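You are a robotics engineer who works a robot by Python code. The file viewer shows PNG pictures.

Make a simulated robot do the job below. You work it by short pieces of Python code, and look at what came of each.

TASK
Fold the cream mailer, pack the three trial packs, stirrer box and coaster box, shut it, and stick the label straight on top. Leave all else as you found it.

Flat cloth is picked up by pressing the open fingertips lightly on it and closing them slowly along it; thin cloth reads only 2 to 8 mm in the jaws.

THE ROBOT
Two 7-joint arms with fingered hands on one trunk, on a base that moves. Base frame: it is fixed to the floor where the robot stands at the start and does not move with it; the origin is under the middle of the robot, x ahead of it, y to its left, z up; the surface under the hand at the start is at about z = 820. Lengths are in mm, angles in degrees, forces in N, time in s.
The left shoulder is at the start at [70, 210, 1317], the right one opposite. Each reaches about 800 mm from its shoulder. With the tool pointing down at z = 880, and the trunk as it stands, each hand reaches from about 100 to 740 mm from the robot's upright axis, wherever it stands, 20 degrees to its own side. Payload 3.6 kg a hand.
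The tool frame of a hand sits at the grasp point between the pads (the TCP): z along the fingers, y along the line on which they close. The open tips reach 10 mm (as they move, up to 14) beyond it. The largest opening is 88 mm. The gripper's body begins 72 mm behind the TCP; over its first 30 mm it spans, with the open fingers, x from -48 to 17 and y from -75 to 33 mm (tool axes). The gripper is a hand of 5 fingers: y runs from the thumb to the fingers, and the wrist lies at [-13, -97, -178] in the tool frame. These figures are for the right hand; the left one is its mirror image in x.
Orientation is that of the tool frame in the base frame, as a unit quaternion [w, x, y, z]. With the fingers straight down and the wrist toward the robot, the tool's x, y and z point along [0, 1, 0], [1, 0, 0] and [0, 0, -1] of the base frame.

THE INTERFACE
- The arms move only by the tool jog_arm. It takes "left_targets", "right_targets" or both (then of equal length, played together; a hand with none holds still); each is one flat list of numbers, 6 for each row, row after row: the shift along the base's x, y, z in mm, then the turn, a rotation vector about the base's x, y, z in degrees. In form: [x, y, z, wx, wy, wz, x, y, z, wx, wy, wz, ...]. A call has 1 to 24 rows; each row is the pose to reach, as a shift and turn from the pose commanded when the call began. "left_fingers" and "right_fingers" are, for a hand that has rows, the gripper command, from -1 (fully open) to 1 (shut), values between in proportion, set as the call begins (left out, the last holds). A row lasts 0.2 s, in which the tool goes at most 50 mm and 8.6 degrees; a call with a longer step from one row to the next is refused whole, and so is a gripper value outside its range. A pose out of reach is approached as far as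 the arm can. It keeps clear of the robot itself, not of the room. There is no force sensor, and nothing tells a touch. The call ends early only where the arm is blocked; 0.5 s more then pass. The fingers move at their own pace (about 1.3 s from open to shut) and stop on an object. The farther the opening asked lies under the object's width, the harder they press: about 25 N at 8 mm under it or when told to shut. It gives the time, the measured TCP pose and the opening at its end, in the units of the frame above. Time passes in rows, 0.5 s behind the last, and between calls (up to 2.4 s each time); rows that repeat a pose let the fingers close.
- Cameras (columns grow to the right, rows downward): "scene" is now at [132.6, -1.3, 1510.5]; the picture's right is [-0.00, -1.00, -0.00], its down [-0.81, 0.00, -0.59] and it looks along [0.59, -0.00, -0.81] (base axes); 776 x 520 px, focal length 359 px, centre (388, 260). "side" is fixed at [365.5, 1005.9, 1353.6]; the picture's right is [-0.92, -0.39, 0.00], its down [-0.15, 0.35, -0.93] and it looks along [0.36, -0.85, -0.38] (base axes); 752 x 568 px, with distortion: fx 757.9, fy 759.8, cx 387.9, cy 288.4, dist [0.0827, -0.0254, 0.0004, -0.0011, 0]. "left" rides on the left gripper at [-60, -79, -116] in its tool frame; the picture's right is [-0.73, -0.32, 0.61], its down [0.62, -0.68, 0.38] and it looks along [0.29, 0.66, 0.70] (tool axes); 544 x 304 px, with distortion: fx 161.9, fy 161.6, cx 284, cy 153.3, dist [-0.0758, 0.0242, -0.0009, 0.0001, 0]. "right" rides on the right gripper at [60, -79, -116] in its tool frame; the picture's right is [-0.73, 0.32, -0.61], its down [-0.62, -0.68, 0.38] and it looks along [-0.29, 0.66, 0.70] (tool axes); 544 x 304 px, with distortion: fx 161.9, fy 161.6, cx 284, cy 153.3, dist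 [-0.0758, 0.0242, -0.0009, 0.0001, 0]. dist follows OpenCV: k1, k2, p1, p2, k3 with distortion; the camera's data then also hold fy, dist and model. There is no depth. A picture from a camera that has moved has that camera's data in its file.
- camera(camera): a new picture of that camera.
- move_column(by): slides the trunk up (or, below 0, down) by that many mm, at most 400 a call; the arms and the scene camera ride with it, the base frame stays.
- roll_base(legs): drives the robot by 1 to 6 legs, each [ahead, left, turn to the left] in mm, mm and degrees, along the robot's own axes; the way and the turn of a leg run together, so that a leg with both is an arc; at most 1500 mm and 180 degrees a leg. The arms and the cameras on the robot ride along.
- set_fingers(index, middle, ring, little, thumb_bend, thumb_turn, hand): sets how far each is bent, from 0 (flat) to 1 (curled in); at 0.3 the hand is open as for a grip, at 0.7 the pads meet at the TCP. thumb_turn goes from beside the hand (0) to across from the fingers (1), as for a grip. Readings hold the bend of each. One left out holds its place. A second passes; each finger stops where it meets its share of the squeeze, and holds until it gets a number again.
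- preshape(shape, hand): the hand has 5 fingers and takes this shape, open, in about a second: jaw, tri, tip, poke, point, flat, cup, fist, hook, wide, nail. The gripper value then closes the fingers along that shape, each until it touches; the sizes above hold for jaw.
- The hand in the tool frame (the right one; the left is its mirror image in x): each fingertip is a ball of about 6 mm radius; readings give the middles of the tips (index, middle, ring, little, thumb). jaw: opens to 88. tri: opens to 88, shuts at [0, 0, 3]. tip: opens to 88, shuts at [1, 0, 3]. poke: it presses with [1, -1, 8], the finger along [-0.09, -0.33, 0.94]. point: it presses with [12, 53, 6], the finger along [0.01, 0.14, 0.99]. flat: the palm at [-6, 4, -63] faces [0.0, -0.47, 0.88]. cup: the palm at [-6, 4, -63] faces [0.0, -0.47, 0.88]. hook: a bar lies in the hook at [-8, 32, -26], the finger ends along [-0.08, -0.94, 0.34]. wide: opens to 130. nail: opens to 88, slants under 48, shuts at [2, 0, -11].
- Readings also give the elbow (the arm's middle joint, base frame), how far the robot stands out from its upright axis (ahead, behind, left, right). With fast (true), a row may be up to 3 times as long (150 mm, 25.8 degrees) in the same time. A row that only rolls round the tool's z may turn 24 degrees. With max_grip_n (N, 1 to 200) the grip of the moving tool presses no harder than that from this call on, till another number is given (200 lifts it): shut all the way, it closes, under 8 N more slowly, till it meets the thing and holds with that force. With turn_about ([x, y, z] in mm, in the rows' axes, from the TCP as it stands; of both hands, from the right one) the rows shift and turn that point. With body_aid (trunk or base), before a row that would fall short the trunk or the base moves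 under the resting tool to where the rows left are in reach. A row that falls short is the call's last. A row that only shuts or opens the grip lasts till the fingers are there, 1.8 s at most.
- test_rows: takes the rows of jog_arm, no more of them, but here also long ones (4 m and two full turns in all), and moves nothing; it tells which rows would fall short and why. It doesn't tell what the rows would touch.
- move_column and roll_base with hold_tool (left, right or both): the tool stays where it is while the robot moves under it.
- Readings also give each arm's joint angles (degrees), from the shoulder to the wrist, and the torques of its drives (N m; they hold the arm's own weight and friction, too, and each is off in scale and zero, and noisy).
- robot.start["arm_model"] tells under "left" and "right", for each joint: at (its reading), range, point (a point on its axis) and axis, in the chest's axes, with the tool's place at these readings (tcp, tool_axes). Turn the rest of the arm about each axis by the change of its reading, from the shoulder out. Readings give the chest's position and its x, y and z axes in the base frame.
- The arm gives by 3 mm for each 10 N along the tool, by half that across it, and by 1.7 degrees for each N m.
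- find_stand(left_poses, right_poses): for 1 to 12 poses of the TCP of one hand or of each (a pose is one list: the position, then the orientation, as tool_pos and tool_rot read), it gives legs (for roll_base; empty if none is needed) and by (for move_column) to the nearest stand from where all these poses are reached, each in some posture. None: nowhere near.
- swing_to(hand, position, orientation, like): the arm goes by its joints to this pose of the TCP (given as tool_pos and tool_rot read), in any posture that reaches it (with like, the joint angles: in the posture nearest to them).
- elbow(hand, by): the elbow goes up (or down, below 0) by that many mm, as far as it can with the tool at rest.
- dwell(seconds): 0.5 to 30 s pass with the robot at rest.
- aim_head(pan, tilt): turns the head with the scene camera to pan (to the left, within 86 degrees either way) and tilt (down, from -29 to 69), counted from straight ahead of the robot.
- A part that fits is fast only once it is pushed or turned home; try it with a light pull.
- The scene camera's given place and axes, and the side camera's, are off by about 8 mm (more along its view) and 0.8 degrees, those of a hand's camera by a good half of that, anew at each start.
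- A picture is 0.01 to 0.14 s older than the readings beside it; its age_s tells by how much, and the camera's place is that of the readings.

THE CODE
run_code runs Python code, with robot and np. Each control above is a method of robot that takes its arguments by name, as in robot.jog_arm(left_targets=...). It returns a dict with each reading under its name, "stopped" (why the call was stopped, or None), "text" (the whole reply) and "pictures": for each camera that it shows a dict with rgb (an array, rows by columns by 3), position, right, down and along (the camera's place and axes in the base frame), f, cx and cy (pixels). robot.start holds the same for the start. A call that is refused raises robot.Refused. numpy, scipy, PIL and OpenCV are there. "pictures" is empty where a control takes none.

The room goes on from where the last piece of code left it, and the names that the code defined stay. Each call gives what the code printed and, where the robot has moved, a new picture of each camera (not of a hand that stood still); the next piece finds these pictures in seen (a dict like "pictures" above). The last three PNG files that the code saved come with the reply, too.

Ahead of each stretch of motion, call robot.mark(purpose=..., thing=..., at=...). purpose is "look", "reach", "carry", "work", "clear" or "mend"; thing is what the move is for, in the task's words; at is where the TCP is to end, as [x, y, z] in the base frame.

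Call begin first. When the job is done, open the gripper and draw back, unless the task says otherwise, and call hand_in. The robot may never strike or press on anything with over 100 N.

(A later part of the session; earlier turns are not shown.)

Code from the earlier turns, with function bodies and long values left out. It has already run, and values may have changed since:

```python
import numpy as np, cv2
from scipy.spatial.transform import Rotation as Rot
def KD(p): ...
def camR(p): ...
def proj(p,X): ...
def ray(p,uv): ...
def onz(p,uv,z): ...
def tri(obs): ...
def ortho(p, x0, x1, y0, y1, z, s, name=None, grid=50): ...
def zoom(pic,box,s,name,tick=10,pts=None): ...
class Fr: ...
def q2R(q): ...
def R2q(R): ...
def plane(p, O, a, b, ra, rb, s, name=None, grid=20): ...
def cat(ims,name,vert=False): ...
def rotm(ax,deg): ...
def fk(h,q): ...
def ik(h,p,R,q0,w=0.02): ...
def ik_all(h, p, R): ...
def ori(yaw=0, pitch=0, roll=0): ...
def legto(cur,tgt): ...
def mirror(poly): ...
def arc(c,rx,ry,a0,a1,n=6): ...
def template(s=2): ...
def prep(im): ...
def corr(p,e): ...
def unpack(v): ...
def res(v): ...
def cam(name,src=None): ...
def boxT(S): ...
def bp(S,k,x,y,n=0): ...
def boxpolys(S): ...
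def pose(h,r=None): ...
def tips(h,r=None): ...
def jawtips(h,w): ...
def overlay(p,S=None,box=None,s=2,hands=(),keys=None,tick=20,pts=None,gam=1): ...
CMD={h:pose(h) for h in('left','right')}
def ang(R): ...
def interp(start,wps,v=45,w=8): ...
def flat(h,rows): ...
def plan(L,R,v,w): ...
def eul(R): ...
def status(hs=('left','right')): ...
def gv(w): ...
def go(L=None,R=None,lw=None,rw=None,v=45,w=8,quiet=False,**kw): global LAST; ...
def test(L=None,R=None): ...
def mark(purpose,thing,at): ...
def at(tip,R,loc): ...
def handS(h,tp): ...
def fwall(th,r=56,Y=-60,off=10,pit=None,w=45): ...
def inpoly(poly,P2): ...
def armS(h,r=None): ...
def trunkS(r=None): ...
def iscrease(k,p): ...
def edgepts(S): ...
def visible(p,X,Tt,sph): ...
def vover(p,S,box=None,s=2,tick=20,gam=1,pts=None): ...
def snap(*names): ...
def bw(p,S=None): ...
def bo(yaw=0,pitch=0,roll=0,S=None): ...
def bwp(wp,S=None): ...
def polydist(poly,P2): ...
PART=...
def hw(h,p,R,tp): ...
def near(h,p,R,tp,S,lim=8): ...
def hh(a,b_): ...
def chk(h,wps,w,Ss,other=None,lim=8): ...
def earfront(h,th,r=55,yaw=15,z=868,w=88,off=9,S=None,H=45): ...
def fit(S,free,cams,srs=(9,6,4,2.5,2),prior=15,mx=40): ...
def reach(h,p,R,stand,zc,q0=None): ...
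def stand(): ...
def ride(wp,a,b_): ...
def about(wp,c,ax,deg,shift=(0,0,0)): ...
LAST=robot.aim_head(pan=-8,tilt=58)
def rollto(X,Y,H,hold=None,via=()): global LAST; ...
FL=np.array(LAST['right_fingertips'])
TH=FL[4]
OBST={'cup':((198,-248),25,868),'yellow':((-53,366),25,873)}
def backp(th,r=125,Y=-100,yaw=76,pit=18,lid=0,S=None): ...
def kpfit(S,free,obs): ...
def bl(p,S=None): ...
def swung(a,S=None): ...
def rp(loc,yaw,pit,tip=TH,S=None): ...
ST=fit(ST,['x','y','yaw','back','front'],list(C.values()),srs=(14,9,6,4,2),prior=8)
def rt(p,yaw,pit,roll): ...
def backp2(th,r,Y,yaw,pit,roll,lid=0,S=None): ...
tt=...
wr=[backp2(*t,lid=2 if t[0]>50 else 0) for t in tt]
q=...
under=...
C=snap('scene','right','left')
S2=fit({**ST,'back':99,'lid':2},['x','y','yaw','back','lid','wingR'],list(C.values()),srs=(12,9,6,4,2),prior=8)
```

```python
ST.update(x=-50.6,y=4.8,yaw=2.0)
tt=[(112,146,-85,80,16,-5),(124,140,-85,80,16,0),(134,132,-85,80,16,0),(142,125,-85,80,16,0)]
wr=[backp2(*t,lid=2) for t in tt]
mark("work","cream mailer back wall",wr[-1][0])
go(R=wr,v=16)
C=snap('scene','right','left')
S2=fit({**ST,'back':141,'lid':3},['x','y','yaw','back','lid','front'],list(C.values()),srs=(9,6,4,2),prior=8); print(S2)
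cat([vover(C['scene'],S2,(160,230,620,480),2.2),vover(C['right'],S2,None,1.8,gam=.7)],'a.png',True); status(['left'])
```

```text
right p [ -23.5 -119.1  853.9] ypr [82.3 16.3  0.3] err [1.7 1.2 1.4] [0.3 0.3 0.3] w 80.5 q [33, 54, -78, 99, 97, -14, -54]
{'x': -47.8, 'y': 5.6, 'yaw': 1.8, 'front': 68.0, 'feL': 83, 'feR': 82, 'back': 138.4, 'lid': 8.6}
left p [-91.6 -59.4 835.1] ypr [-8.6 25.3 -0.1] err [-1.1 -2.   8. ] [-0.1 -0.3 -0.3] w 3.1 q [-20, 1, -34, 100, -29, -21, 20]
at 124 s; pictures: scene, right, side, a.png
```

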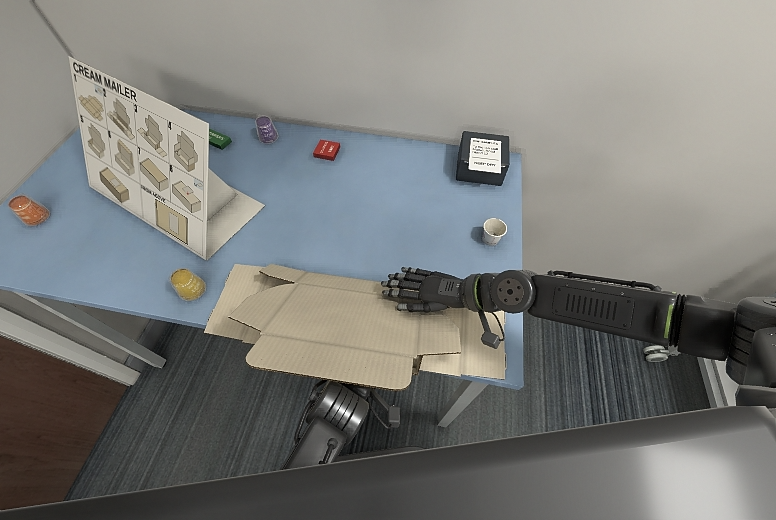

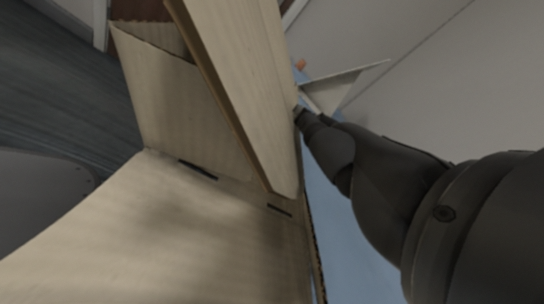

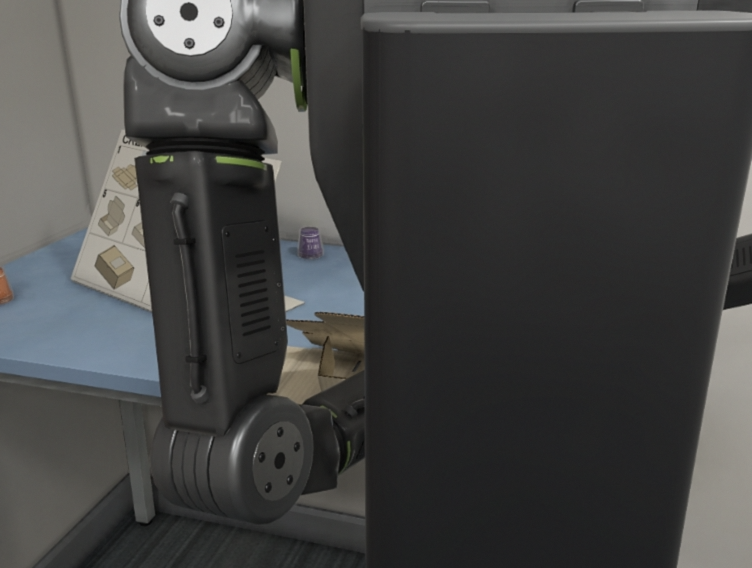

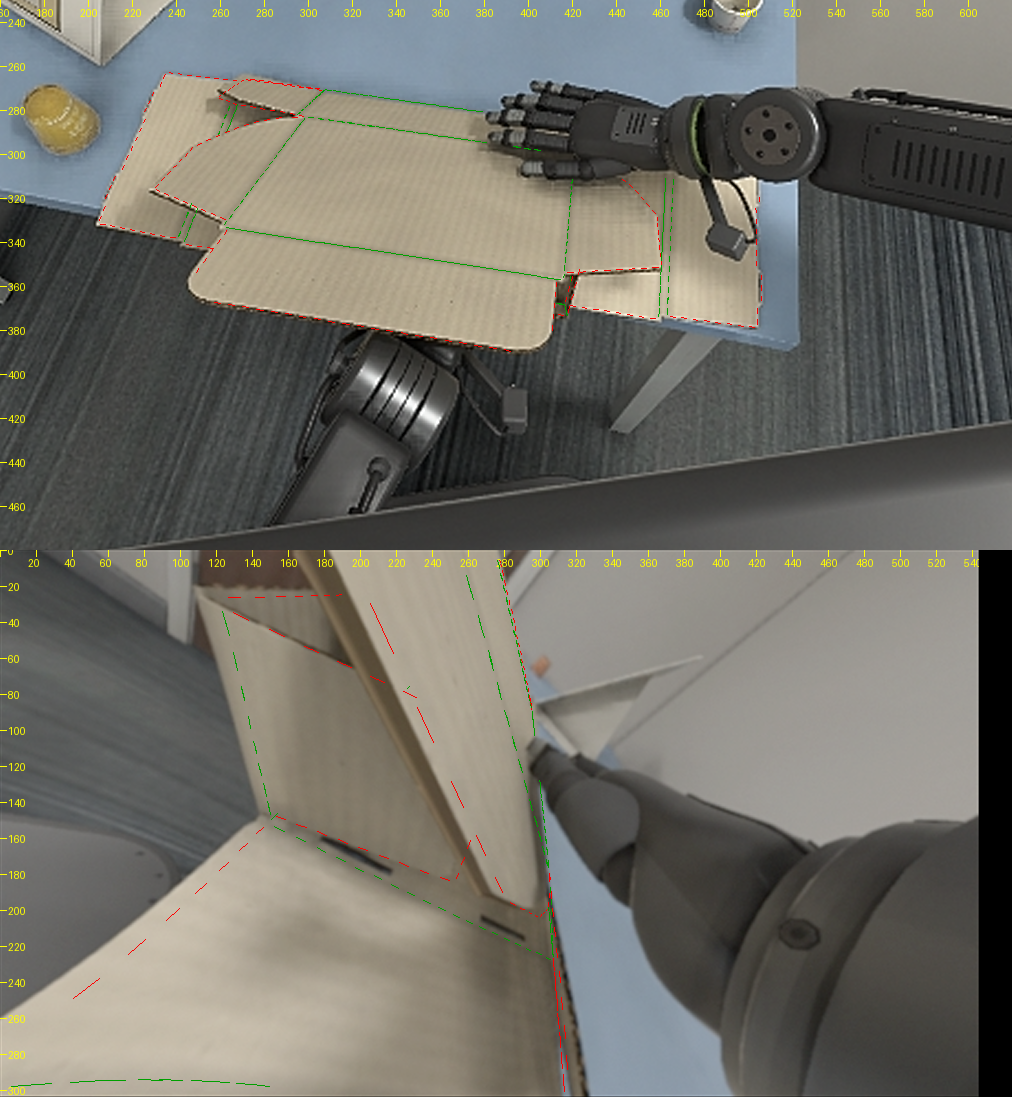

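```python
ST.update(x=-50,y=5,yaw=1.8)
tt=[(128,130,-85,80,16,0),(112,135,-87,80,16,0),(98,135,-90,80,16,0),(87,135,-95,80,16,0),(78,135,-100,80,16,0),(70,135,-110,80,16,0),(63,132,-130,80,16,0)]
wr=[(*backp2(*t,lid=3),v) for t,v in zip(tt,[25,25,20,14,10,10,14])]
mark("clear","cream mailer back wall",wr[-1][0])
go(R=wr)
C=snap('scene','right','left')
ST=fit({**ST,'back':72,'lid':3},['x','y','yaw','back','lid','front'],list(C.values()),srs=(14,9,6,4,2),prior=8); print(ST)
cat([vover(C['scene'],ST,(180,90,620,420),2.2)],'a.png',True); print(near('right',*pose('right'),FL,ST,25))
```

```text
right p [ 137.7 -160.2  884.8] ypr [82.2 15.9 -0. ] err [ 1.5 -0.1  0.1] [-0.1 -0.   0.4] w 80.5 q [40, 44, -61, 66, 120, -43, -81]
{'x': -48.8, 'y': 6.1, 'yaw': 2.0, 'front': 68.8, 'feL': 83, 'feR': 82, 'back': 66.4, 'lid': -2.1}
['lid:thumb-7', 'wingR:palm-1']
at 128 s; pictures: scene, right, side, a.png
```

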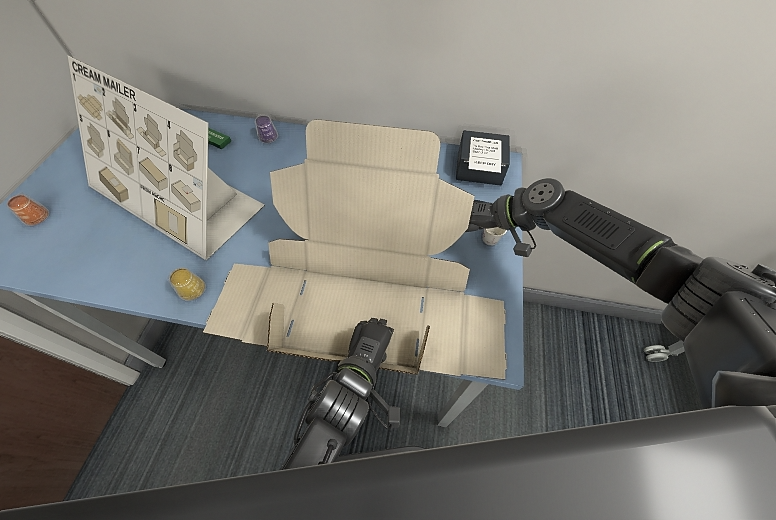

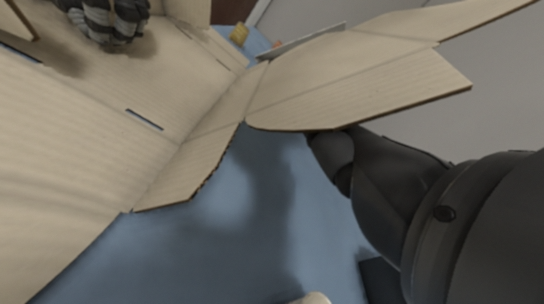

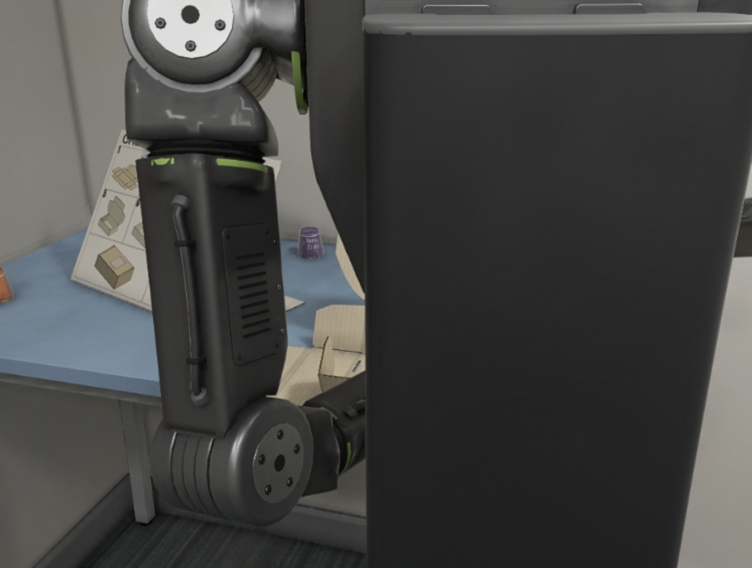

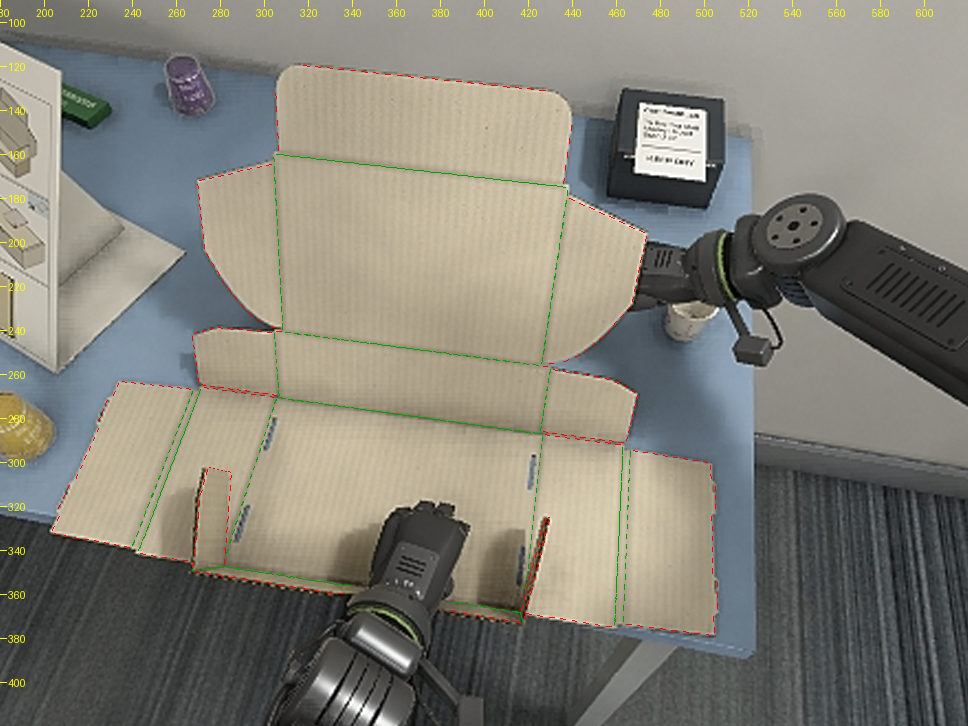

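```python
def shake(h,slope=15,psi=0,S=None):
    sg=1 if h=='right' else -1; s=np.radians(slope)
    z=np.array([0,sg*np.cos(s),-np.sin(s)]); y=np.array([1.,0,0]); R=np.c_[np.cross(y,z),y,z]
    return rotm([0,0,1],(S or ST)['yaw']+sg*psi)@R
def earback(h,th,back,w,r=55,H=46,off=9.5,slope=15,psi=0,S=None):
    S=S or ST; sg=1 if h=='left' else -1; k='beL' if sg>0 else 'beR'
    tip=bp({**S,k:th,'back':back},k,87+H,sg*(130+r),-off); tip[2]=np.clip(tip[2],866,872)
    R=shake(h,slope,psi,S); return at(tip,R,jawtips(h,w)[4]),R
ST['lid']=0
Rs=shake('right')
pre=earback('right',-22,66,70)
wpre=[(CMD['right'][0]+[8,-25,12],Rot.from_rotvec(0.25*Rot.from_matrix(Rs@CMD['right'][1].T).as_rotvec()).as_matrix()@CMD['right'][1]),(pre[0]+[15,-8,22],Rot.from_rotvec(0.75*Rot.from_matrix(Rs@CMD['right'][1].T).as_rotvec()).as_matrix()@CMD['right'][1]),pre]
print(ang(Rs@CMD['right'][1].T))
chk('right',[CMD['right']]+interp(CMD['right'],wpre,30,12),70,ST,lim=8)
tb=[(0,68),(25,76),(50,80),(75,80),(100,76),(118,72)]
e1=[earback('right',t,b_,88) for t,b_ in tb]
chk('right',e1,88,[{**ST,'beR':t,'back':b_} for t,b_ in tb],lim=8)
sq=(bw([88,-84,868]),Rs)
chk('right',[sq],22,{**ST,'beR':157,'back':80},lim=8)
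q=LAST['right_joint angles']
for w in wpre+e1[2::2]+[sq]:
    m,q=reach('right',*w,stand(),1316,q); print(round(m),q)
```

```text
97.84860800816699
0 [ 136 -160  885] ['wingR:palm-2'] | hands index/index 208
1 [ 139 -168  889] [] | hands index/index 218
2 [ 141 -177  893] [] | hands index/index 228
3 [ 144 -185  897] [] | hands thumb/index 238
4 [ 144 -183  895] [] | hands thumb/index 231
5 [ 145 -181  893] [] | hands thumb/index 224
6 [ 145 -179  892] [] | hands thumb/index 217
7 [ 146 -177  890] [] | hands thumb/index 211
8 [ 146 -175  888] ['cup:little 14'] | hands thumb/index 205
9 [ 141 -172  881] ['cup:little -1'] | hands thumb/index 196
10 [ 136 -169  874] ['cup:little -8'] | hands thumb/index 188
11 [ 131 -167  866] ['cup:little 1'] | hands thumb/index 180
0 [ 121 -174  866] ['beR:thumb--1', 'cup:little 6'] | hands thumb/index 168
1 [  91 -174  870] ['beR:thumb-1'] | hands thumb/index 146
2 [  67 -164  872] ['beR:thumb-1'] | hands thumb/index 120
3 [  52 -145  872] ['beR:thumb-1'] | hands thumb/index 97
4 [  50 -121  872] ['beR:thumb-1'] | hands thumb/index 80
5 [  56 -104  872] ['beR:thumb--0'] | hands thumb/index 77
0 [ 42 -75 868] ['back:index-1', 'beR:thumb--6', 'wingR:palm--1'] | hands thumb/index 85
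25 [26, 38, -29, 60, 112, -56, -68]
27 [16, 24, -4, 56, 110, -54, -41]
33 [8, 15, 6, 59, 107, -48, -26]
38 [-6, 15, 5, 77, 107, -43, -22]
36 [-7, 13, 0, 80, 105, -37, -21]
34 [-6, 11, -6, 80, 105, -31, -22]
at 128 s; pictures: none, as the robot has not moved
```

```python
pre=earback('right',-16,65,44,psi=-4)
def slerp(Ra,Rb,t): return Rot.from_rotvec(t*Rot.from_matrix(Rb@Ra.T).as_rotvec()).as_matrix()@Ra
cR=CMD['right']
wpre=[(cR[0]+[4,-22,14],slerp(cR[1],pre[1],.25)),(pre[0]+[16,-4,30],slerp(cR[1],pre[1],.75)),pre]
chk('right',interp(cR,wpre,30,12),44,{**ST,'back':65},lim=6)
hold4=(bw([6,40,825.5]),bo(-40,-6.5))
wl=[(bw([-25,-40,848]),bo(-12,17)),(bw([6,36,846]),bo(-38,-5)),(*hold4,7)]
chk('left',interp(CMD['left'],wl,30),[20,35,50,65,80]+[88]*9,ST,lim=4)
print(reach('left',*hold4,stand(),1316,LAST['left_joint angles']))
```

```text
0 [ 137 -167  889] ['wingR:palm-5'] | hands index/index 217
1 [ 139 -175  894] [] | hands index/index 224
2 [ 140 -182  899] [] | hands thumb/index 231
3 [ 138 -181  898] [] | hands thumb/index 225
4 [ 136 -180  898] [] | hands thumb/index 218
5 [ 134 -179  897] [] | hands thumb/index 212
6 [ 132 -178  897] [] | hands thumb/index 206
7 [ 130 -176  897] [] | hands thumb/index 200
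8 [ 124 -175  887] ['cup:little 5'] | hands thumb/index 192
9 [ 119 -174  877] ['beR:thumb-5', 'cup:little 8'] | hands thumb/index 185
10 [ 114 -172  867] ['beR:thumb--3'] | hands thumb/index 178
0 [-81 -46 838] ['base:thumb+-1', 'table:thumb 2'] | hands index/thumb 173
1 [-72 -35 848] [] | hands index/thumb 160
2 [-67 -19 848] [] | hands index/thumb 157
3 [-61  -4 847] [] | hands index/thumb 156
4 [-55  11 847] [] | hands index/thumb 156
5 [-50  27 846] [] | hands index/thumb 160
6 [-44  42 846] [] | hands middle/index 162
7 [-44  44 839] ['base:middle+2'] | hands middle/index 164
8 [-44  45 832] ['base:middle+-5', 'table:middle -2'] | hands middle/index 167
9 [-44  46 826] ['base:ring--6', 'table:index -6'] | hands middle/index 170
(np.float64(33.73867557778287), [37, 29, -74, 90, 42, -47, 5])
at 128 s; pictures: none, as the robot has not moved
```

```python
mark("reach","cream mailer right back ear",pre[0])
LAST=robot.preshape(shape='jaw',hand='right')
go(L=wl,R=wpre,lw=88,rw=44,v=30)
C=snap('scene','right','left')
ST=fit(ST,['x','y','yaw','back','lid','front','beR'],list(C.values()),srs=(9,6,4,2),prior=8); print(ST)
cat([vover(C['scene'],ST,(180,90,620,420),2.2),vover(C['right'],ST,None,1.8,gam=.7)],'a.png',True); print(tips('left').round(0),tips('right').round(0))
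```

```text
left p [-42.1  45.3 837.2] ypr [-37.9  -4.1   0.2] err [ 2.1 -1.  11.7] [-1.3 -2.   0.1] w 87.0 q [20, 23, -50, 92, 37, -56, -12]
right p [ 113.  -170.9  865.9] ypr [-2.5 -0.6 75. ] err [-0.8  1.5 -0.6] [-0.   0.2  0.1] w 44.0 q [4, 28, -16, 65, 140, -32, -38]
{'x': -64.7, 'y': 19.9, 'yaw': -1.6, 'front': 67.6, 'feL': 83, 'feR': 82, 'back': 57.2, 'lid': 8.0, 'beR': -6.0}
[[ -8.  12. 831.]
 [  1.  22. 829.]
 [ 12.  32. 834.]
 [ 19.  43. 850.]
 [-82.  77. 840.]] [[ 141. -168.  870.]
 [ 141. -171.  856.]
 [ 141. -177.  844.]
 [ 142. -191.  834.]
 [  85. -168.  866.]]
at 133 s; pictures: scene, right, left, side, a.png
```

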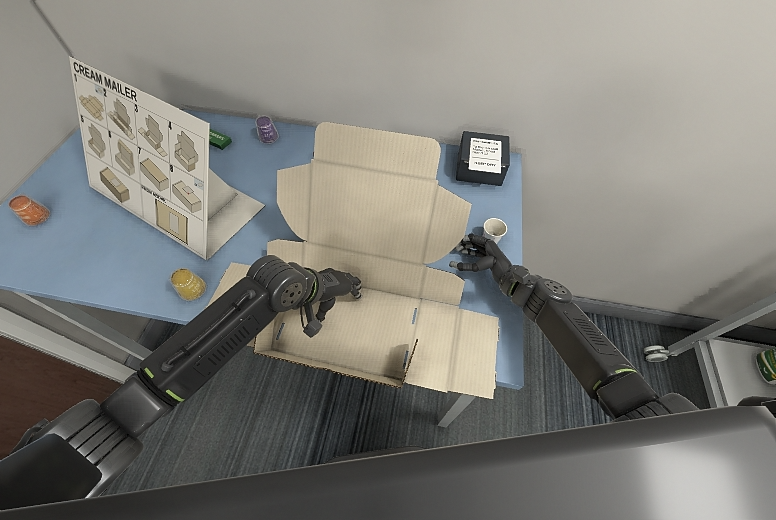

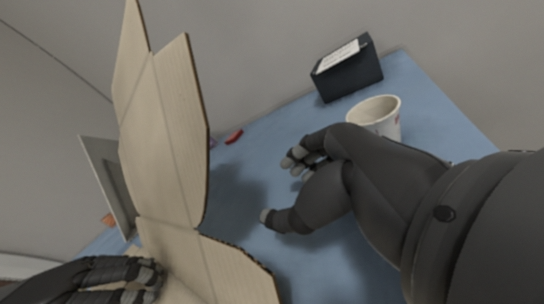

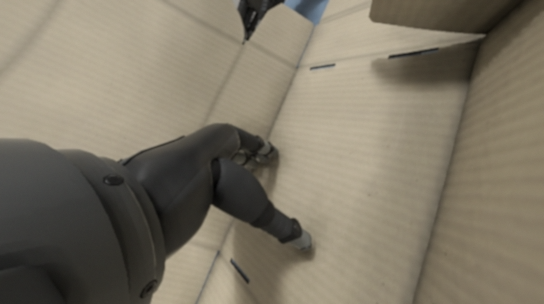

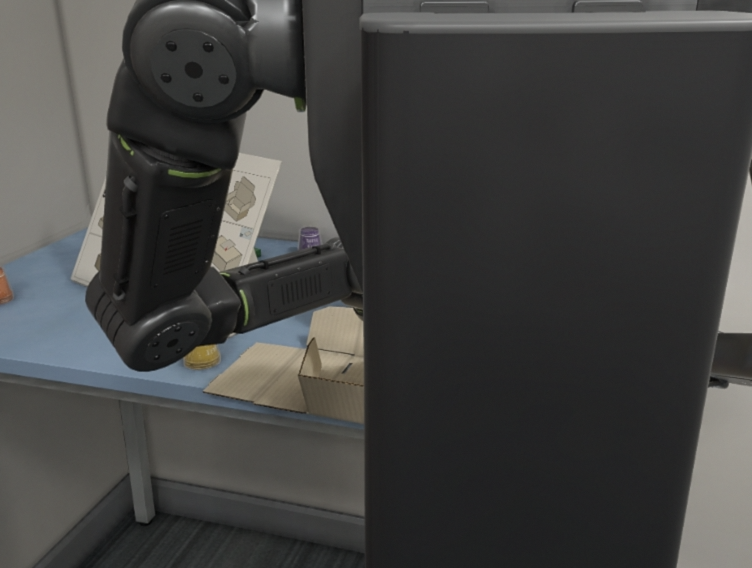

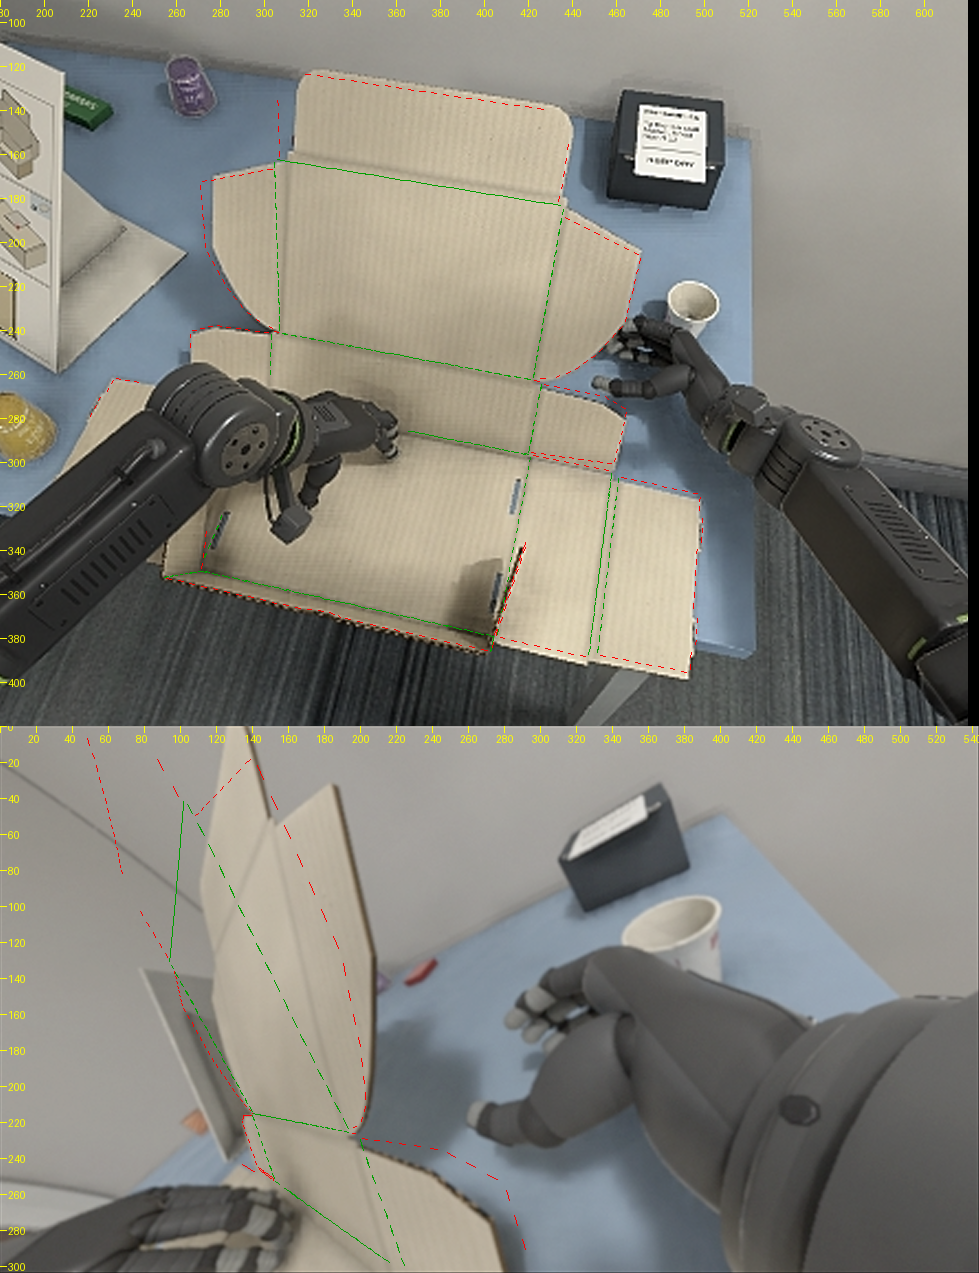

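```python
print(LAST['left_fingertips'],LAST['left_bend'])
C={n:cam(n) for n in('scene','right','left','side')}
sc=C['scene']
S2=kpfit({**ST,'lid':0,'beR':0},['x','y','yaw','back','lid'],[(sc,('base',46,-126),(414,315)),(sc,('base',-46,126),(280,331)),(sc,('base',-46,-126),(405.5,359)),(sc,('lid',333,121),(312,160)),(sc,('lid',333,-121),(437,180)),(sc,('innR',81,-293),(498.5,317)),(sc,('innR',-81,-293),(493,398)),(sc,('back',165,-121),(423,263))]); print(S2)
S2=fit(S2,['x','y','yaw','back','lid','front','beR','tilt','roll','z'],list(C.values()),srs=(5,4,2,2),prior=8); print(S2)
cat([vover(C['scene'],S2,(180,90,620,420),2.2),vover(C['left'],S2,None,1.8,gam=.7)],'a.png',True)
print(onz(sc,[(495,228.5)],866))
```

```text
[[-5.3, 48.0, 3.0], [8.6, 49.0, 4.5], [23.0, 50.6, 0.1], [35.5, 48.3, -16.1], [0.3, -51.0, 1.3]] [0.31, 0.31, 0.3, 0.3, 0.29, 0.97]
res 1.0
{'x': -67.4, 'y': 20.8, 'yaw': -1.9, 'front': 67.6, 'feL': 83, 'feR': 82, 'back': 51.8, 'lid': 3.9, 'beR': 0}
{'x': -68.2, 'y': 21.1, 'yaw': -2.0, 'front': 69.3, 'feL': 83, 'feR': 82, 'back': 56.0, 'lid': -1.5, 'beR': 0.8, 'tilt': -0.1, 'roll': 0.3, 'z': 0.7}
[[ 194.43 -251.76  866.  ]]
at 133 s; pictures: a.png
```

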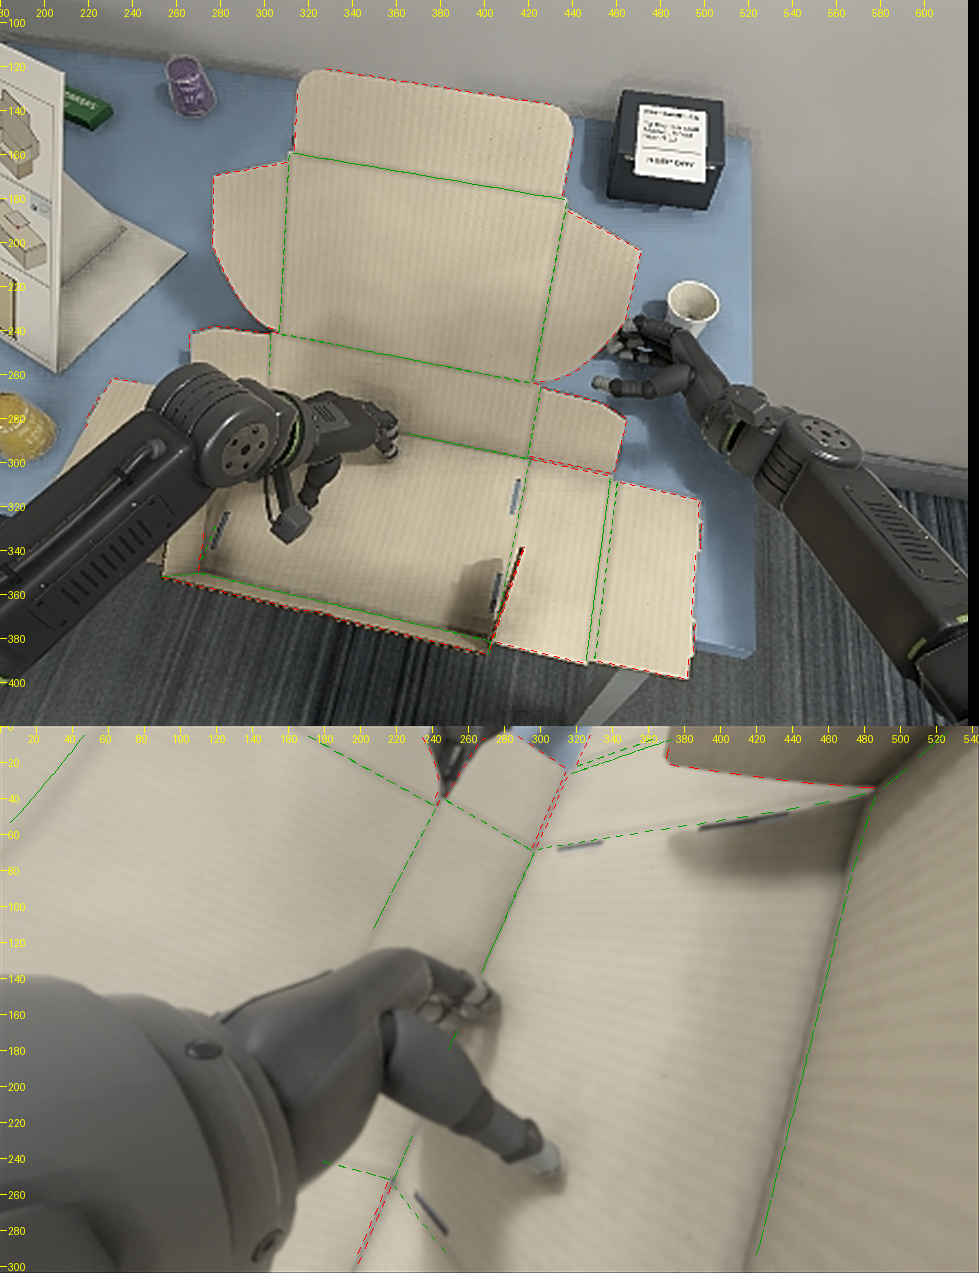

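```python
ST={'x':-68,'y':21,'yaw':-2.0,'front':69,'feL':83,'feR':82,'back':56,'lid':-1}
OBST['cup']=((196,-250),25,868)
def earback(h,th,back,w,r=55,z=869,off=9.5,slope=15,psi=0,S=None):
    S=S or ST; sg=1 if h=='left' else -1; k='beL' if sg>0 else 'beR'; Q={**S,k:th,'back':back}
    a=bp(Q,k,87,sg*(130+r),-off); b_=bp(Q,k,88,sg*(130+r),-off); tip=a+(b_-a)*(z-a[2])/(b_-a)[2]
    R=shake(h,slope,psi,S); return at(tip,R,jawtips(h,w)[4]),R
hold4=(bw([12,25,826.5]),bo(-40,0.5))
wl=[(CMD['left'][0]+[0,0,13],ori(-38,-3)),(hold4[0]+[0,0,11],bo(-40,0)),(*hold4,6)]
tb=[(-5,57),(20,64),(45,70),(70,72),(95,70),(115,68)]
e1=[earback('right',t,b_,88) for t,b_ in tb]
chk('right',e1,88,[{**ST,'beR':max(t,0),'back':b_} for t,b_ in tb],other=(*hold4,jawtips('left',88)),lim=8)
mark("work","cream mailer right back ear",e1[-1][0])
go(L=wl,v=15); print(tips('left').round(0))
go(R=e1,rw=88,v=18)
C=snap('scene','right','left')
S2=fit({**ST,'back':66,'beR':113},['x','y','yaw','back','lid','beR'],list(C.values()),srs=(12,9,6,4,2),prior=8); print(S2)
cat([vover(C['scene'],S2,(180,90,620,420),2.2),vover(C['right'],S2,None,1.8,gam=.7)],'a.png',True)
```

```text
0 [ 110 -170  869] ['beR:thumb-6'] | hands thumb/index 180
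1 [  75 -170  869] ['beR:thumb-1'] | hands thumb/index 168
2 [  46 -160  869] ['beR:thumb-1'] | hands thumb/index 152
3 [  28 -141  869] ['beR:thumb-1'] | hands thumb/index 132
4 [  22 -118  869] ['beR:thumb-1'] | hands thumb/index 109
5 [ 26 -99 869] ['beR:thumb-1'] | hands thumb/index 90
left p [-54.9  47.  831.7] ypr [-41.9   1.1  -0. ] err [0.2 1.4 5.2] [-0.4 -0.4  0.1] w 86.8 q [18, 27, -50, 94, 42, -49, -19]
[[-23.  11. 830.]
 [-12.  19. 830.]
 [ -2.  30. 833.]
 [  4.  41. 849.]
 [-92.  81. 830.]]
right p [ 26.2 -99.  869.1] ypr [-2.5 -0.6 75. ] err [ 0.2 -0.3 -0.2] [0.  0.2 0.1] w 80.4 q [-9, 22, -18, 84, 134, -18, -38]
{'x': -68.3, 'y': 21.4, 'yaw': -1.9, 'front': 69, 'feL': 83, 'feR': 82, 'back': 65.8, 'lid': 0.1, 'beR': 111.1}
at 137 s; pictures: scene, right, left, side, a.png
```

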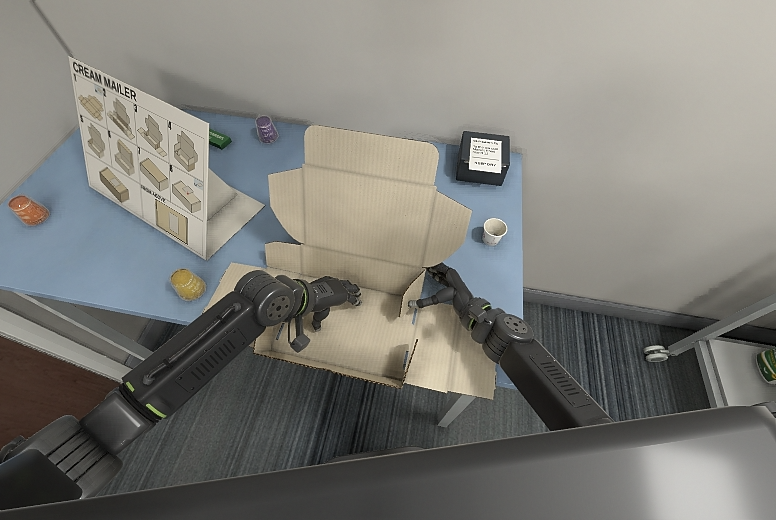

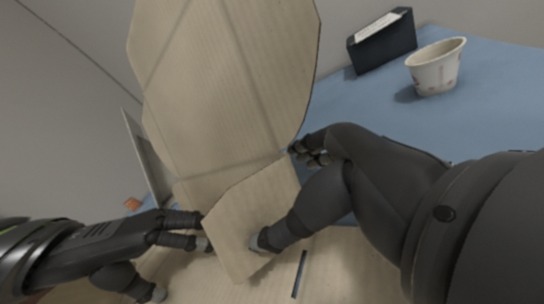

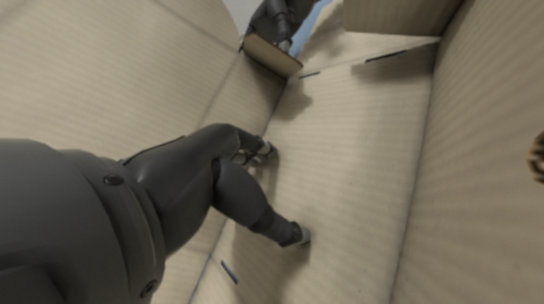

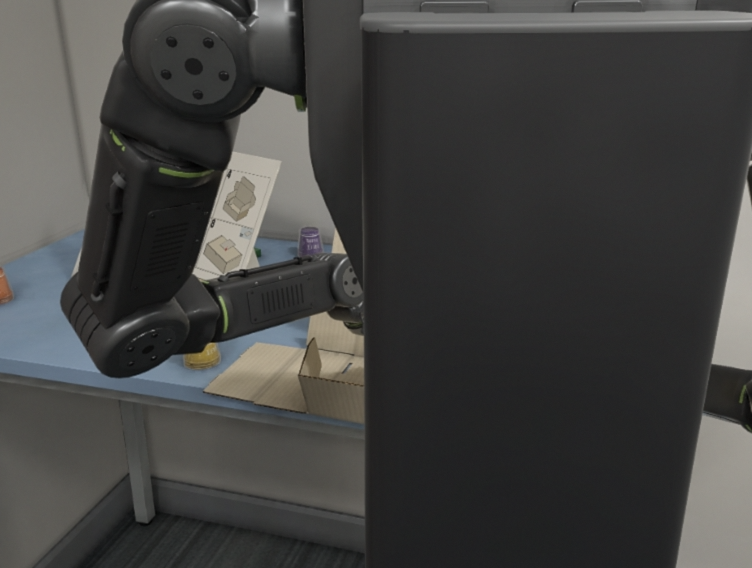

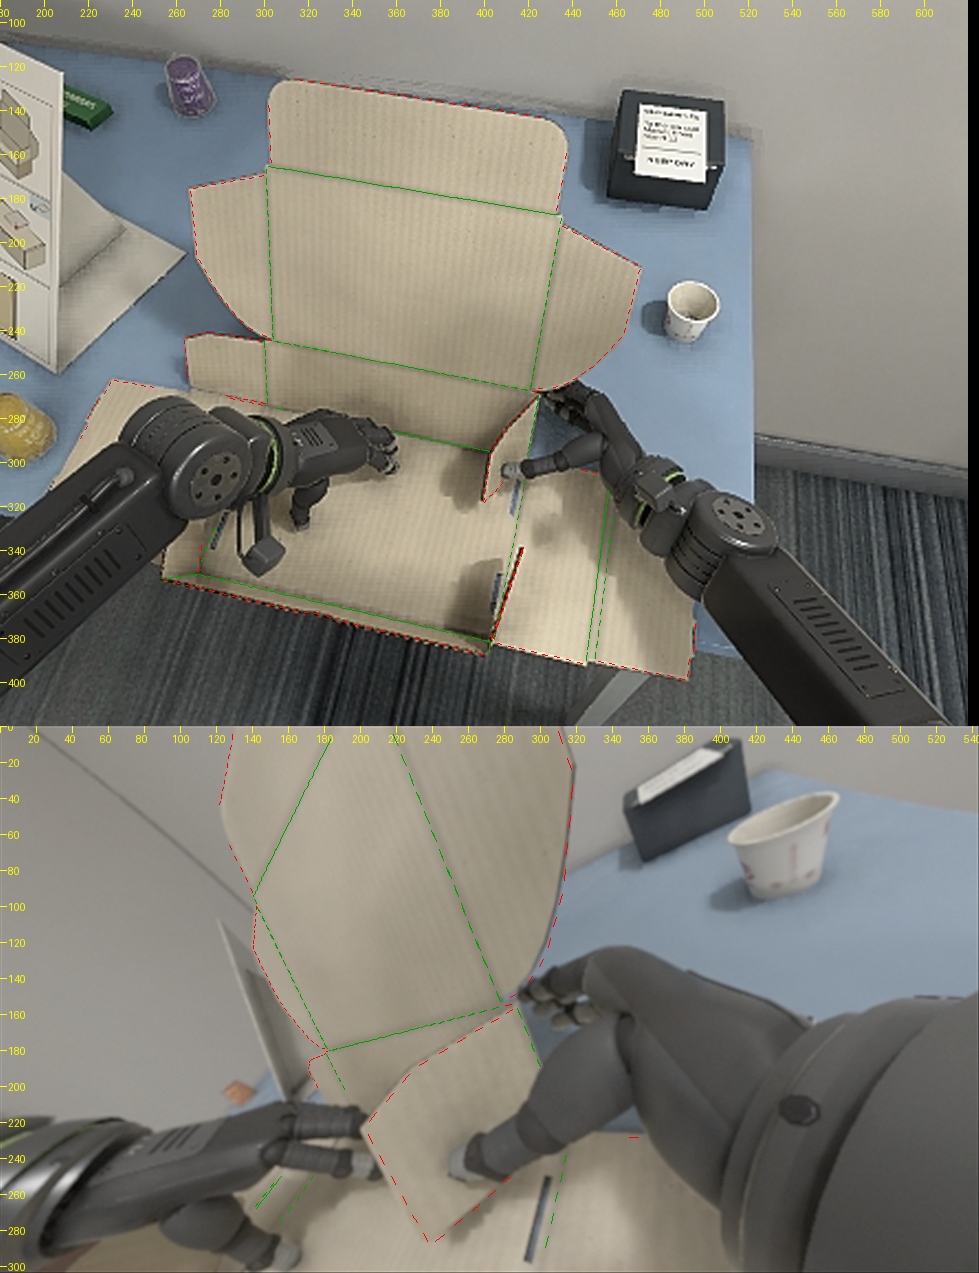

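```python
sq=(bw([83,-87,866.5]),shake('right'))
chk('right',[sq],21,{**ST,'beR':158,'back':83},lim=8)
mark("work","cream mailer right back ear",sq[0])
go(R=[(bw([88,-100,867]),sq[1]),sq,sq,sq,sq],rw=21,v=8)
C=snap('scene','right','left')
S2=fit({**ST,'back':82,'beR':157},['x','y','yaw','back','lid','beR'],list(C.values()),srs=(12,9,6,4,2),prior=8); print(S2)
cat([vover(C['scene'],S2,(180,90,620,420),2.2),vover(C['left'],S2,None,1.8,gam=.7)],'a.png',True)
```

```text
0 [ 12 -69 866] ['back:index--1', 'beR:thumb--2', 'wingR:palm-3'] | hands thumb/index 63
right p [ 13.  -68.2 864.3] ypr [-2.7 -0.9 75. ] err [ 1.1  0.6 -2.2] [0.  0.2 0.2] w 30.0 q [-9, 18, -20, 85, 133, -15, -41]
{'x': -67.0, 'y': 21.8, 'yaw': -2.0, 'front': 69, 'feL': 83, 'feR': 82, 'back': 74.7, 'lid': -2.9, 'beR': 156.3}
at 140 s; pictures: scene, right, side, a.png
```

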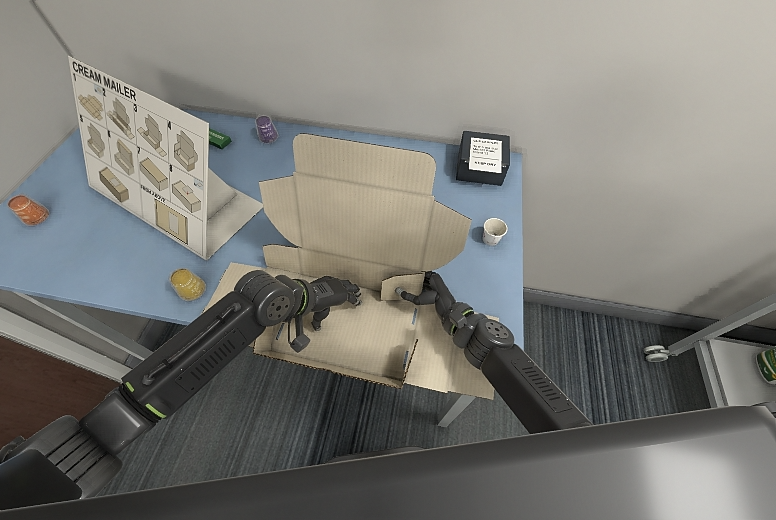

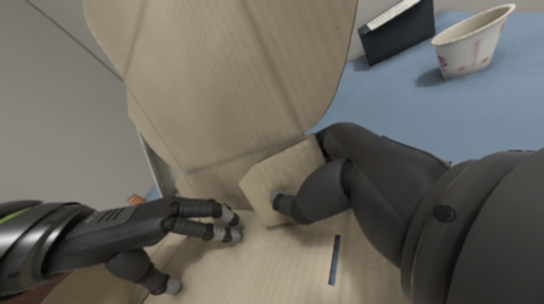

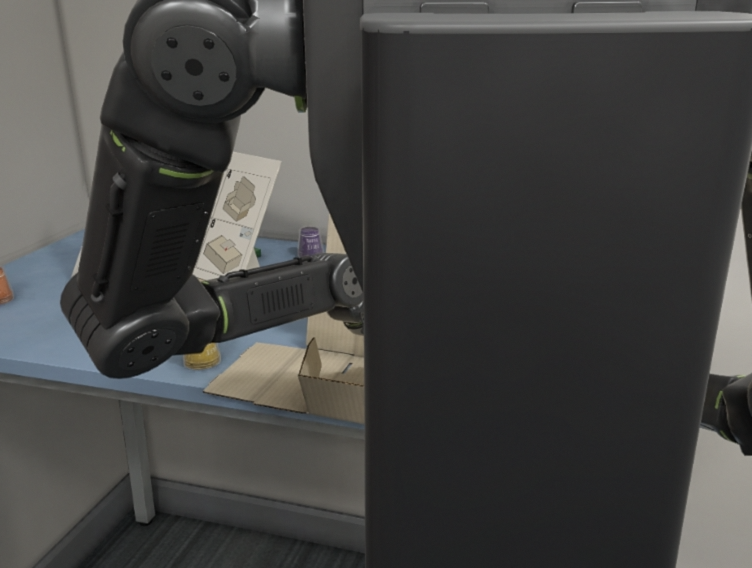

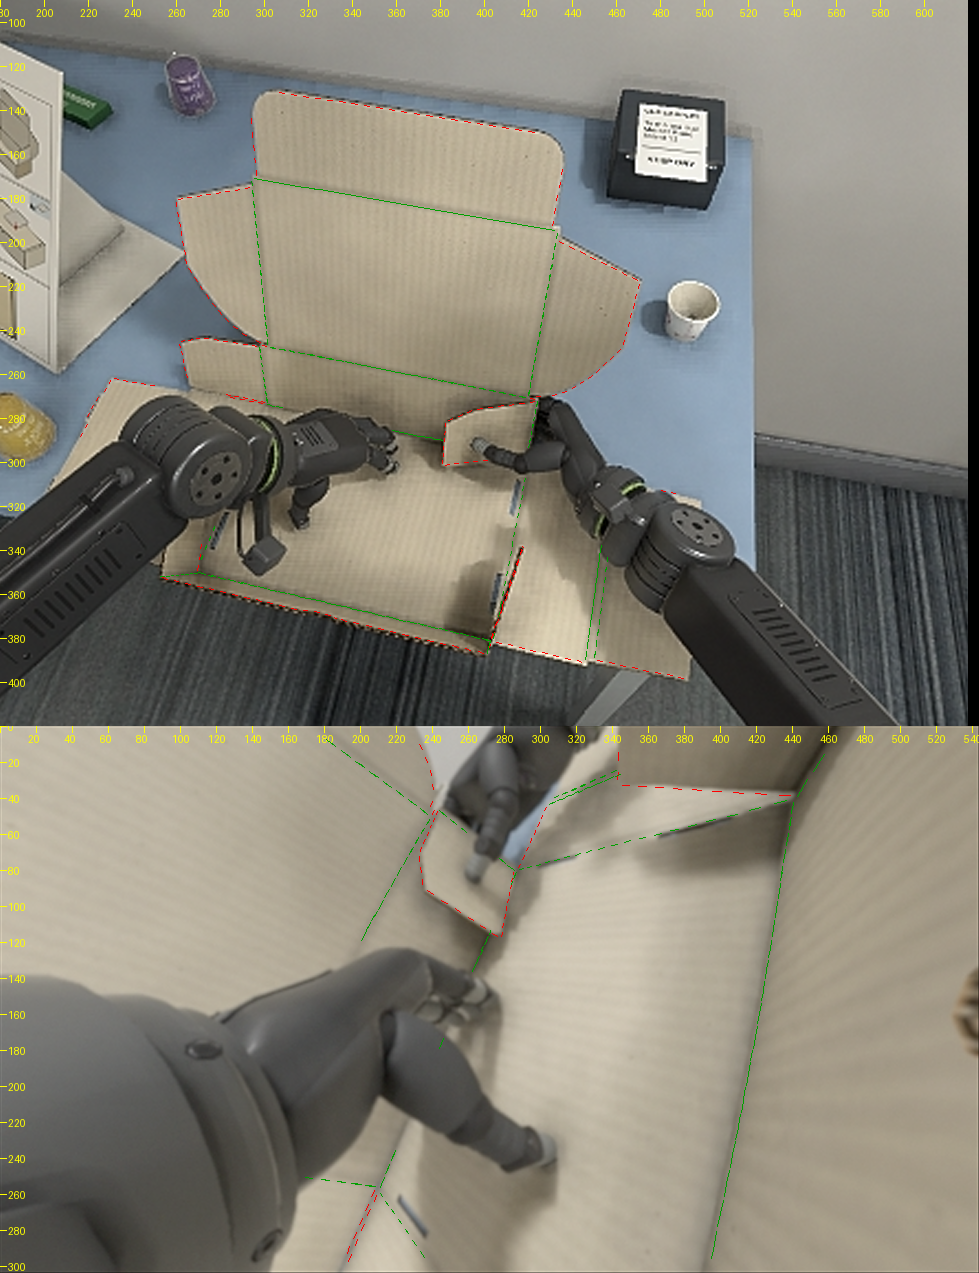

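```python
ST={'x':-67.5,'y':21.6,'yaw':-2.0,'front':69,'feL':83,'feR':82,'back':62,'lid':-1,'beR':82}
_near=near
def near(h,p,R,tp,S,lim=8):
    o=[x for x in _near(h,p,R,tp,S,lim) if not x.startswith('table')]; X,rad=hw(h,p,R,tp)
    d=np.hypot(np.hypot(np.maximum(-125-X[:,0],0),np.maximum(-322.5-X[:,1],0)),np.maximum(X[:,2]-820,0)+np.maximum(790-X[:,2],0))-rad; i=d.argmin()
    return o+([f"table:{PART[i]} {d[i]:.0f}"] if d[i]<lim else [])
def sideS(h,a,phi=0,S=None,**kw):
    sd='L' if h=='left' else 'R'; return {**(S or ST),'side'+sd:a,'strip'+sd:min(phi/2,90),'inn'+sd:phi-min(phi/2,90),**kw}
def sidep(h,a,phi,X,r,yaw,pit,w=88,off=9,f=1,S=None):
    S=S or ST; sg=1 if h=='left' else -1; k='innL' if sg>0 else 'innR'
    tip=bp(sideS(h,a,phi,S),k,X,sg*(132.5+r),-off); R=bo(-sg*yaw,pit,S=S); return at(tip,R,jawtips(h,w)[f]),R
Rs=shake('right')
rel=[(bw([72,-105,867]),Rs),(bw([70,-135,868]),Rs),(bw([76,-170,872]),Rs),(bw([60,-225,885]),Rs)]
E=[sidep('right',0,0,-72,175,72,42,off=30,f=2),sidep('right',0,0,-70,143,72,42,off=30,f=2)]
mid=(bw([-60,-330,880]),slerp(Rs,E[0][1],.7))
print(ang(E[0][1]@Rs.T))
chk('right',rel,55,[{**ST,'beR':t,'back':b_} for t,b_ in[(120,76),(88,72),(82,64),(82,62)]],lim=6)
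chk('right',interp(rel[-1],[mid]+E,45,14),88,ST,lim=8)
up=[(8,-70,143,74,42,24,2),(18,-66,143,78,40,17,2),(30,-50,142,82,34,13,2),(45,-25,140,86,26,10,1),(60,-8,138,88,17,9,1),(75,0,136,90,9,9,1),(90,3,135,90,3,9,1)]
wu=[sidep('right',a,0,X,r,yaw,pit,88,off,f) for a,X,r,yaw,pit,off,f in up]
Ra=bo(-65,0.5); anv=(at(bw([2,-122,0]),Ra,jawtips('left',88)[0])*[1,1,0]+[0,0,826.5],Ra)
chk('right',wu,88,[sideS('right',u[0],feR=max(82,min(u[0],90)),beR=max(82,min(u[0],90))) for u in up],other=(*anv,jawtips('left',88)),lim=8)
for ph in(0,30,55): print(ph,near('left',*anv,jawtips('left',88),sideS('right',90,ph,feR=90,beR=90),12))
q=LAST['right_joint angles']
for w in [rel[-1],mid]+E+wu[1::2]+[wu[-1],sidep('right',90,90,3,135,90,0),(bw([-5,-130,855]),bo(90,0))]:
    m,q=reach('right',*w,stand(),1316,q); print(round(m),q)
print(reach('left',*anv,stand(),1316,LAST['left_joint angles']))
```

```text
86.65601718999386
0 [  1 -86 867] ['back:index--2', 'beR:thumb--3'] | hands thumb/index 77
1 [  -2 -116  868] ['back:index--6', 'beR:thumb--7'] | hands thumb/index 107
2 [   3 -151  872] [] | hands thumb/index 142
3 [ -15 -205  885] [] | hands thumb/index 198
0 [ -40 -226  884] [] | hands index/index 219
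1 [ -65 -246  883] [] | hands index/index 232
2 [ -90 -266  882] [] | hands index/index 248
3 [-114 -286  881] [] | hands index/index 267
4 [-139 -306  880] [] | hands index/index 289
5 [-154 -307  839] [] | hands index/index 290
6 [-169 -309  799] ['innR:middle+3', 'table:ring 4'] | hands middle/index 298
7 [-185 -310  758] [] | hands middle/index 308
8 [-181 -278  758] ['innR:ring-1', 'table:little 8'] | hands middle/index 279
0 [-180 -281  784] ['innR:ring-0'] | hands ring/index 159
1 [-175 -281  817] ['innR:middle--5'] | hands ring/index 152
2 [-156 -275  853] ['innR:index--7'] | hands ring/index 136
3 [-115 -261  894] ['innR:index--7'] | hands middle/index 115
4 [ -95 -235  925] ['innR:middle--6'] | hands middle/index 98
5 [ -84 -204  946] ['innR:middle--3'] | hands index/palm 80
6 [ -80 -170  957] ['innR:middle-0'] | hands index/palm 58
0 ['base:middle+-5', 'feR:index+5', 'beR:middle+6', 'sideR:index+1', 'table:middle -2']
30 ['base:middle+-5', 'feR:index+5', 'beR:middle+6', 'sideR:index+1', 'table:middle -2']
55 ['base:middle+-5', 'feR:index+5', 'beR:middle+6', 'sideR:index+1', 'innR:flange+10', 'table:middle -2']
36 [-25, 13, 12, 94, 109, -42, -22]
16 [-44, 21, 20, 95, 129, -65, -94]
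9 [-33, 24, 6, 66, 133, -72, -140]
12 [-33, 20, 6, 70, 129, -69, -138]
17 [-41, 27, 7, 88, 126, -64, -127]
26 [-40, 43, 6, 112, 109, -51, -93]
17 [3, 74, -42, 127, 82, -30, -41]
15 [29, 70, -64, 129, 66, -39, -18]
23 [37, 54, -75, 121, 54, -44, -6]
34 [27, 49, -70, 110, 53, -40, -16]
(np.float64(38.05780995138315), [37, 24, -80, 91, 56, -43, -25])
at 140 s; pictures: none, as the robot has not moved
```

```python
mark("clear","cream mailer right back ear",rel[-1][0])
go(R=[(*rel[0],9),(*rel[1],12),(*rel[2],15),rel[3]],rw=55,v=30)
C=snap('scene','right','left')
ST=fit(ST,['x','y','yaw','back','lid','beR','front','feR'],list(C.values()),srs=(9,6,4,2),prior=8); print(ST)
E=[sidep('right',0,0,-78,186,72,38,off=28,f=2),sidep('right',0,0,-70,147,72,38,off=28,f=2)]
mid=(bw([-85,-345,875]),slerp(Rs,E[0][1],.8))
chk('right',interp(CMD['right'],[mid]+E,45,14)[3:],88,ST,lim=8)
test(R=[mid]+E+wu)
vover(C['scene'],ST,(180,90,620,420),2.2).save('a.png')
```

```text
right p [ -12.4 -204.9  884.7] ypr [-3.1 -1.2 75. ] err [ 3.   0.5 -0.3] [-0.   0.3  0.1] w 57.1 q [-24, 30, -6, 93, 140, -27, -41]
{'x': -67.1, 'y': 21.1, 'yaw': -2.1, 'front': 68.5, 'feL': 83, 'feR': 82.4, 'back': 57.4, 'lid': -3.7, 'beR': 82.8}
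0 [-135 -298  877] [] | hands index/index 278
1 [-165 -321  875] [] | hands index/index 306
2 [-174 -322  838] [] | hands middle/index 308
3 [-183 -322  800] [] | hands middle/index 313
4 [-192 -323  763] [] | hands middle/index 321
5 [-182 -285  763] ['innR:ring--0', 'table:little 7'] | hands ring/index 282
every row is in reach
right fingertips at the last pose, as now bent (base frame): [[518.0, 140.0, 953.0], [519.0, 126.0, 954.0], [521.0, 112.0, 957.0], [523.0, 99.0, 968.0], [452.0, 129.0, 951.0]]
at 145 s; pictures: scene, right, side, a.png
```

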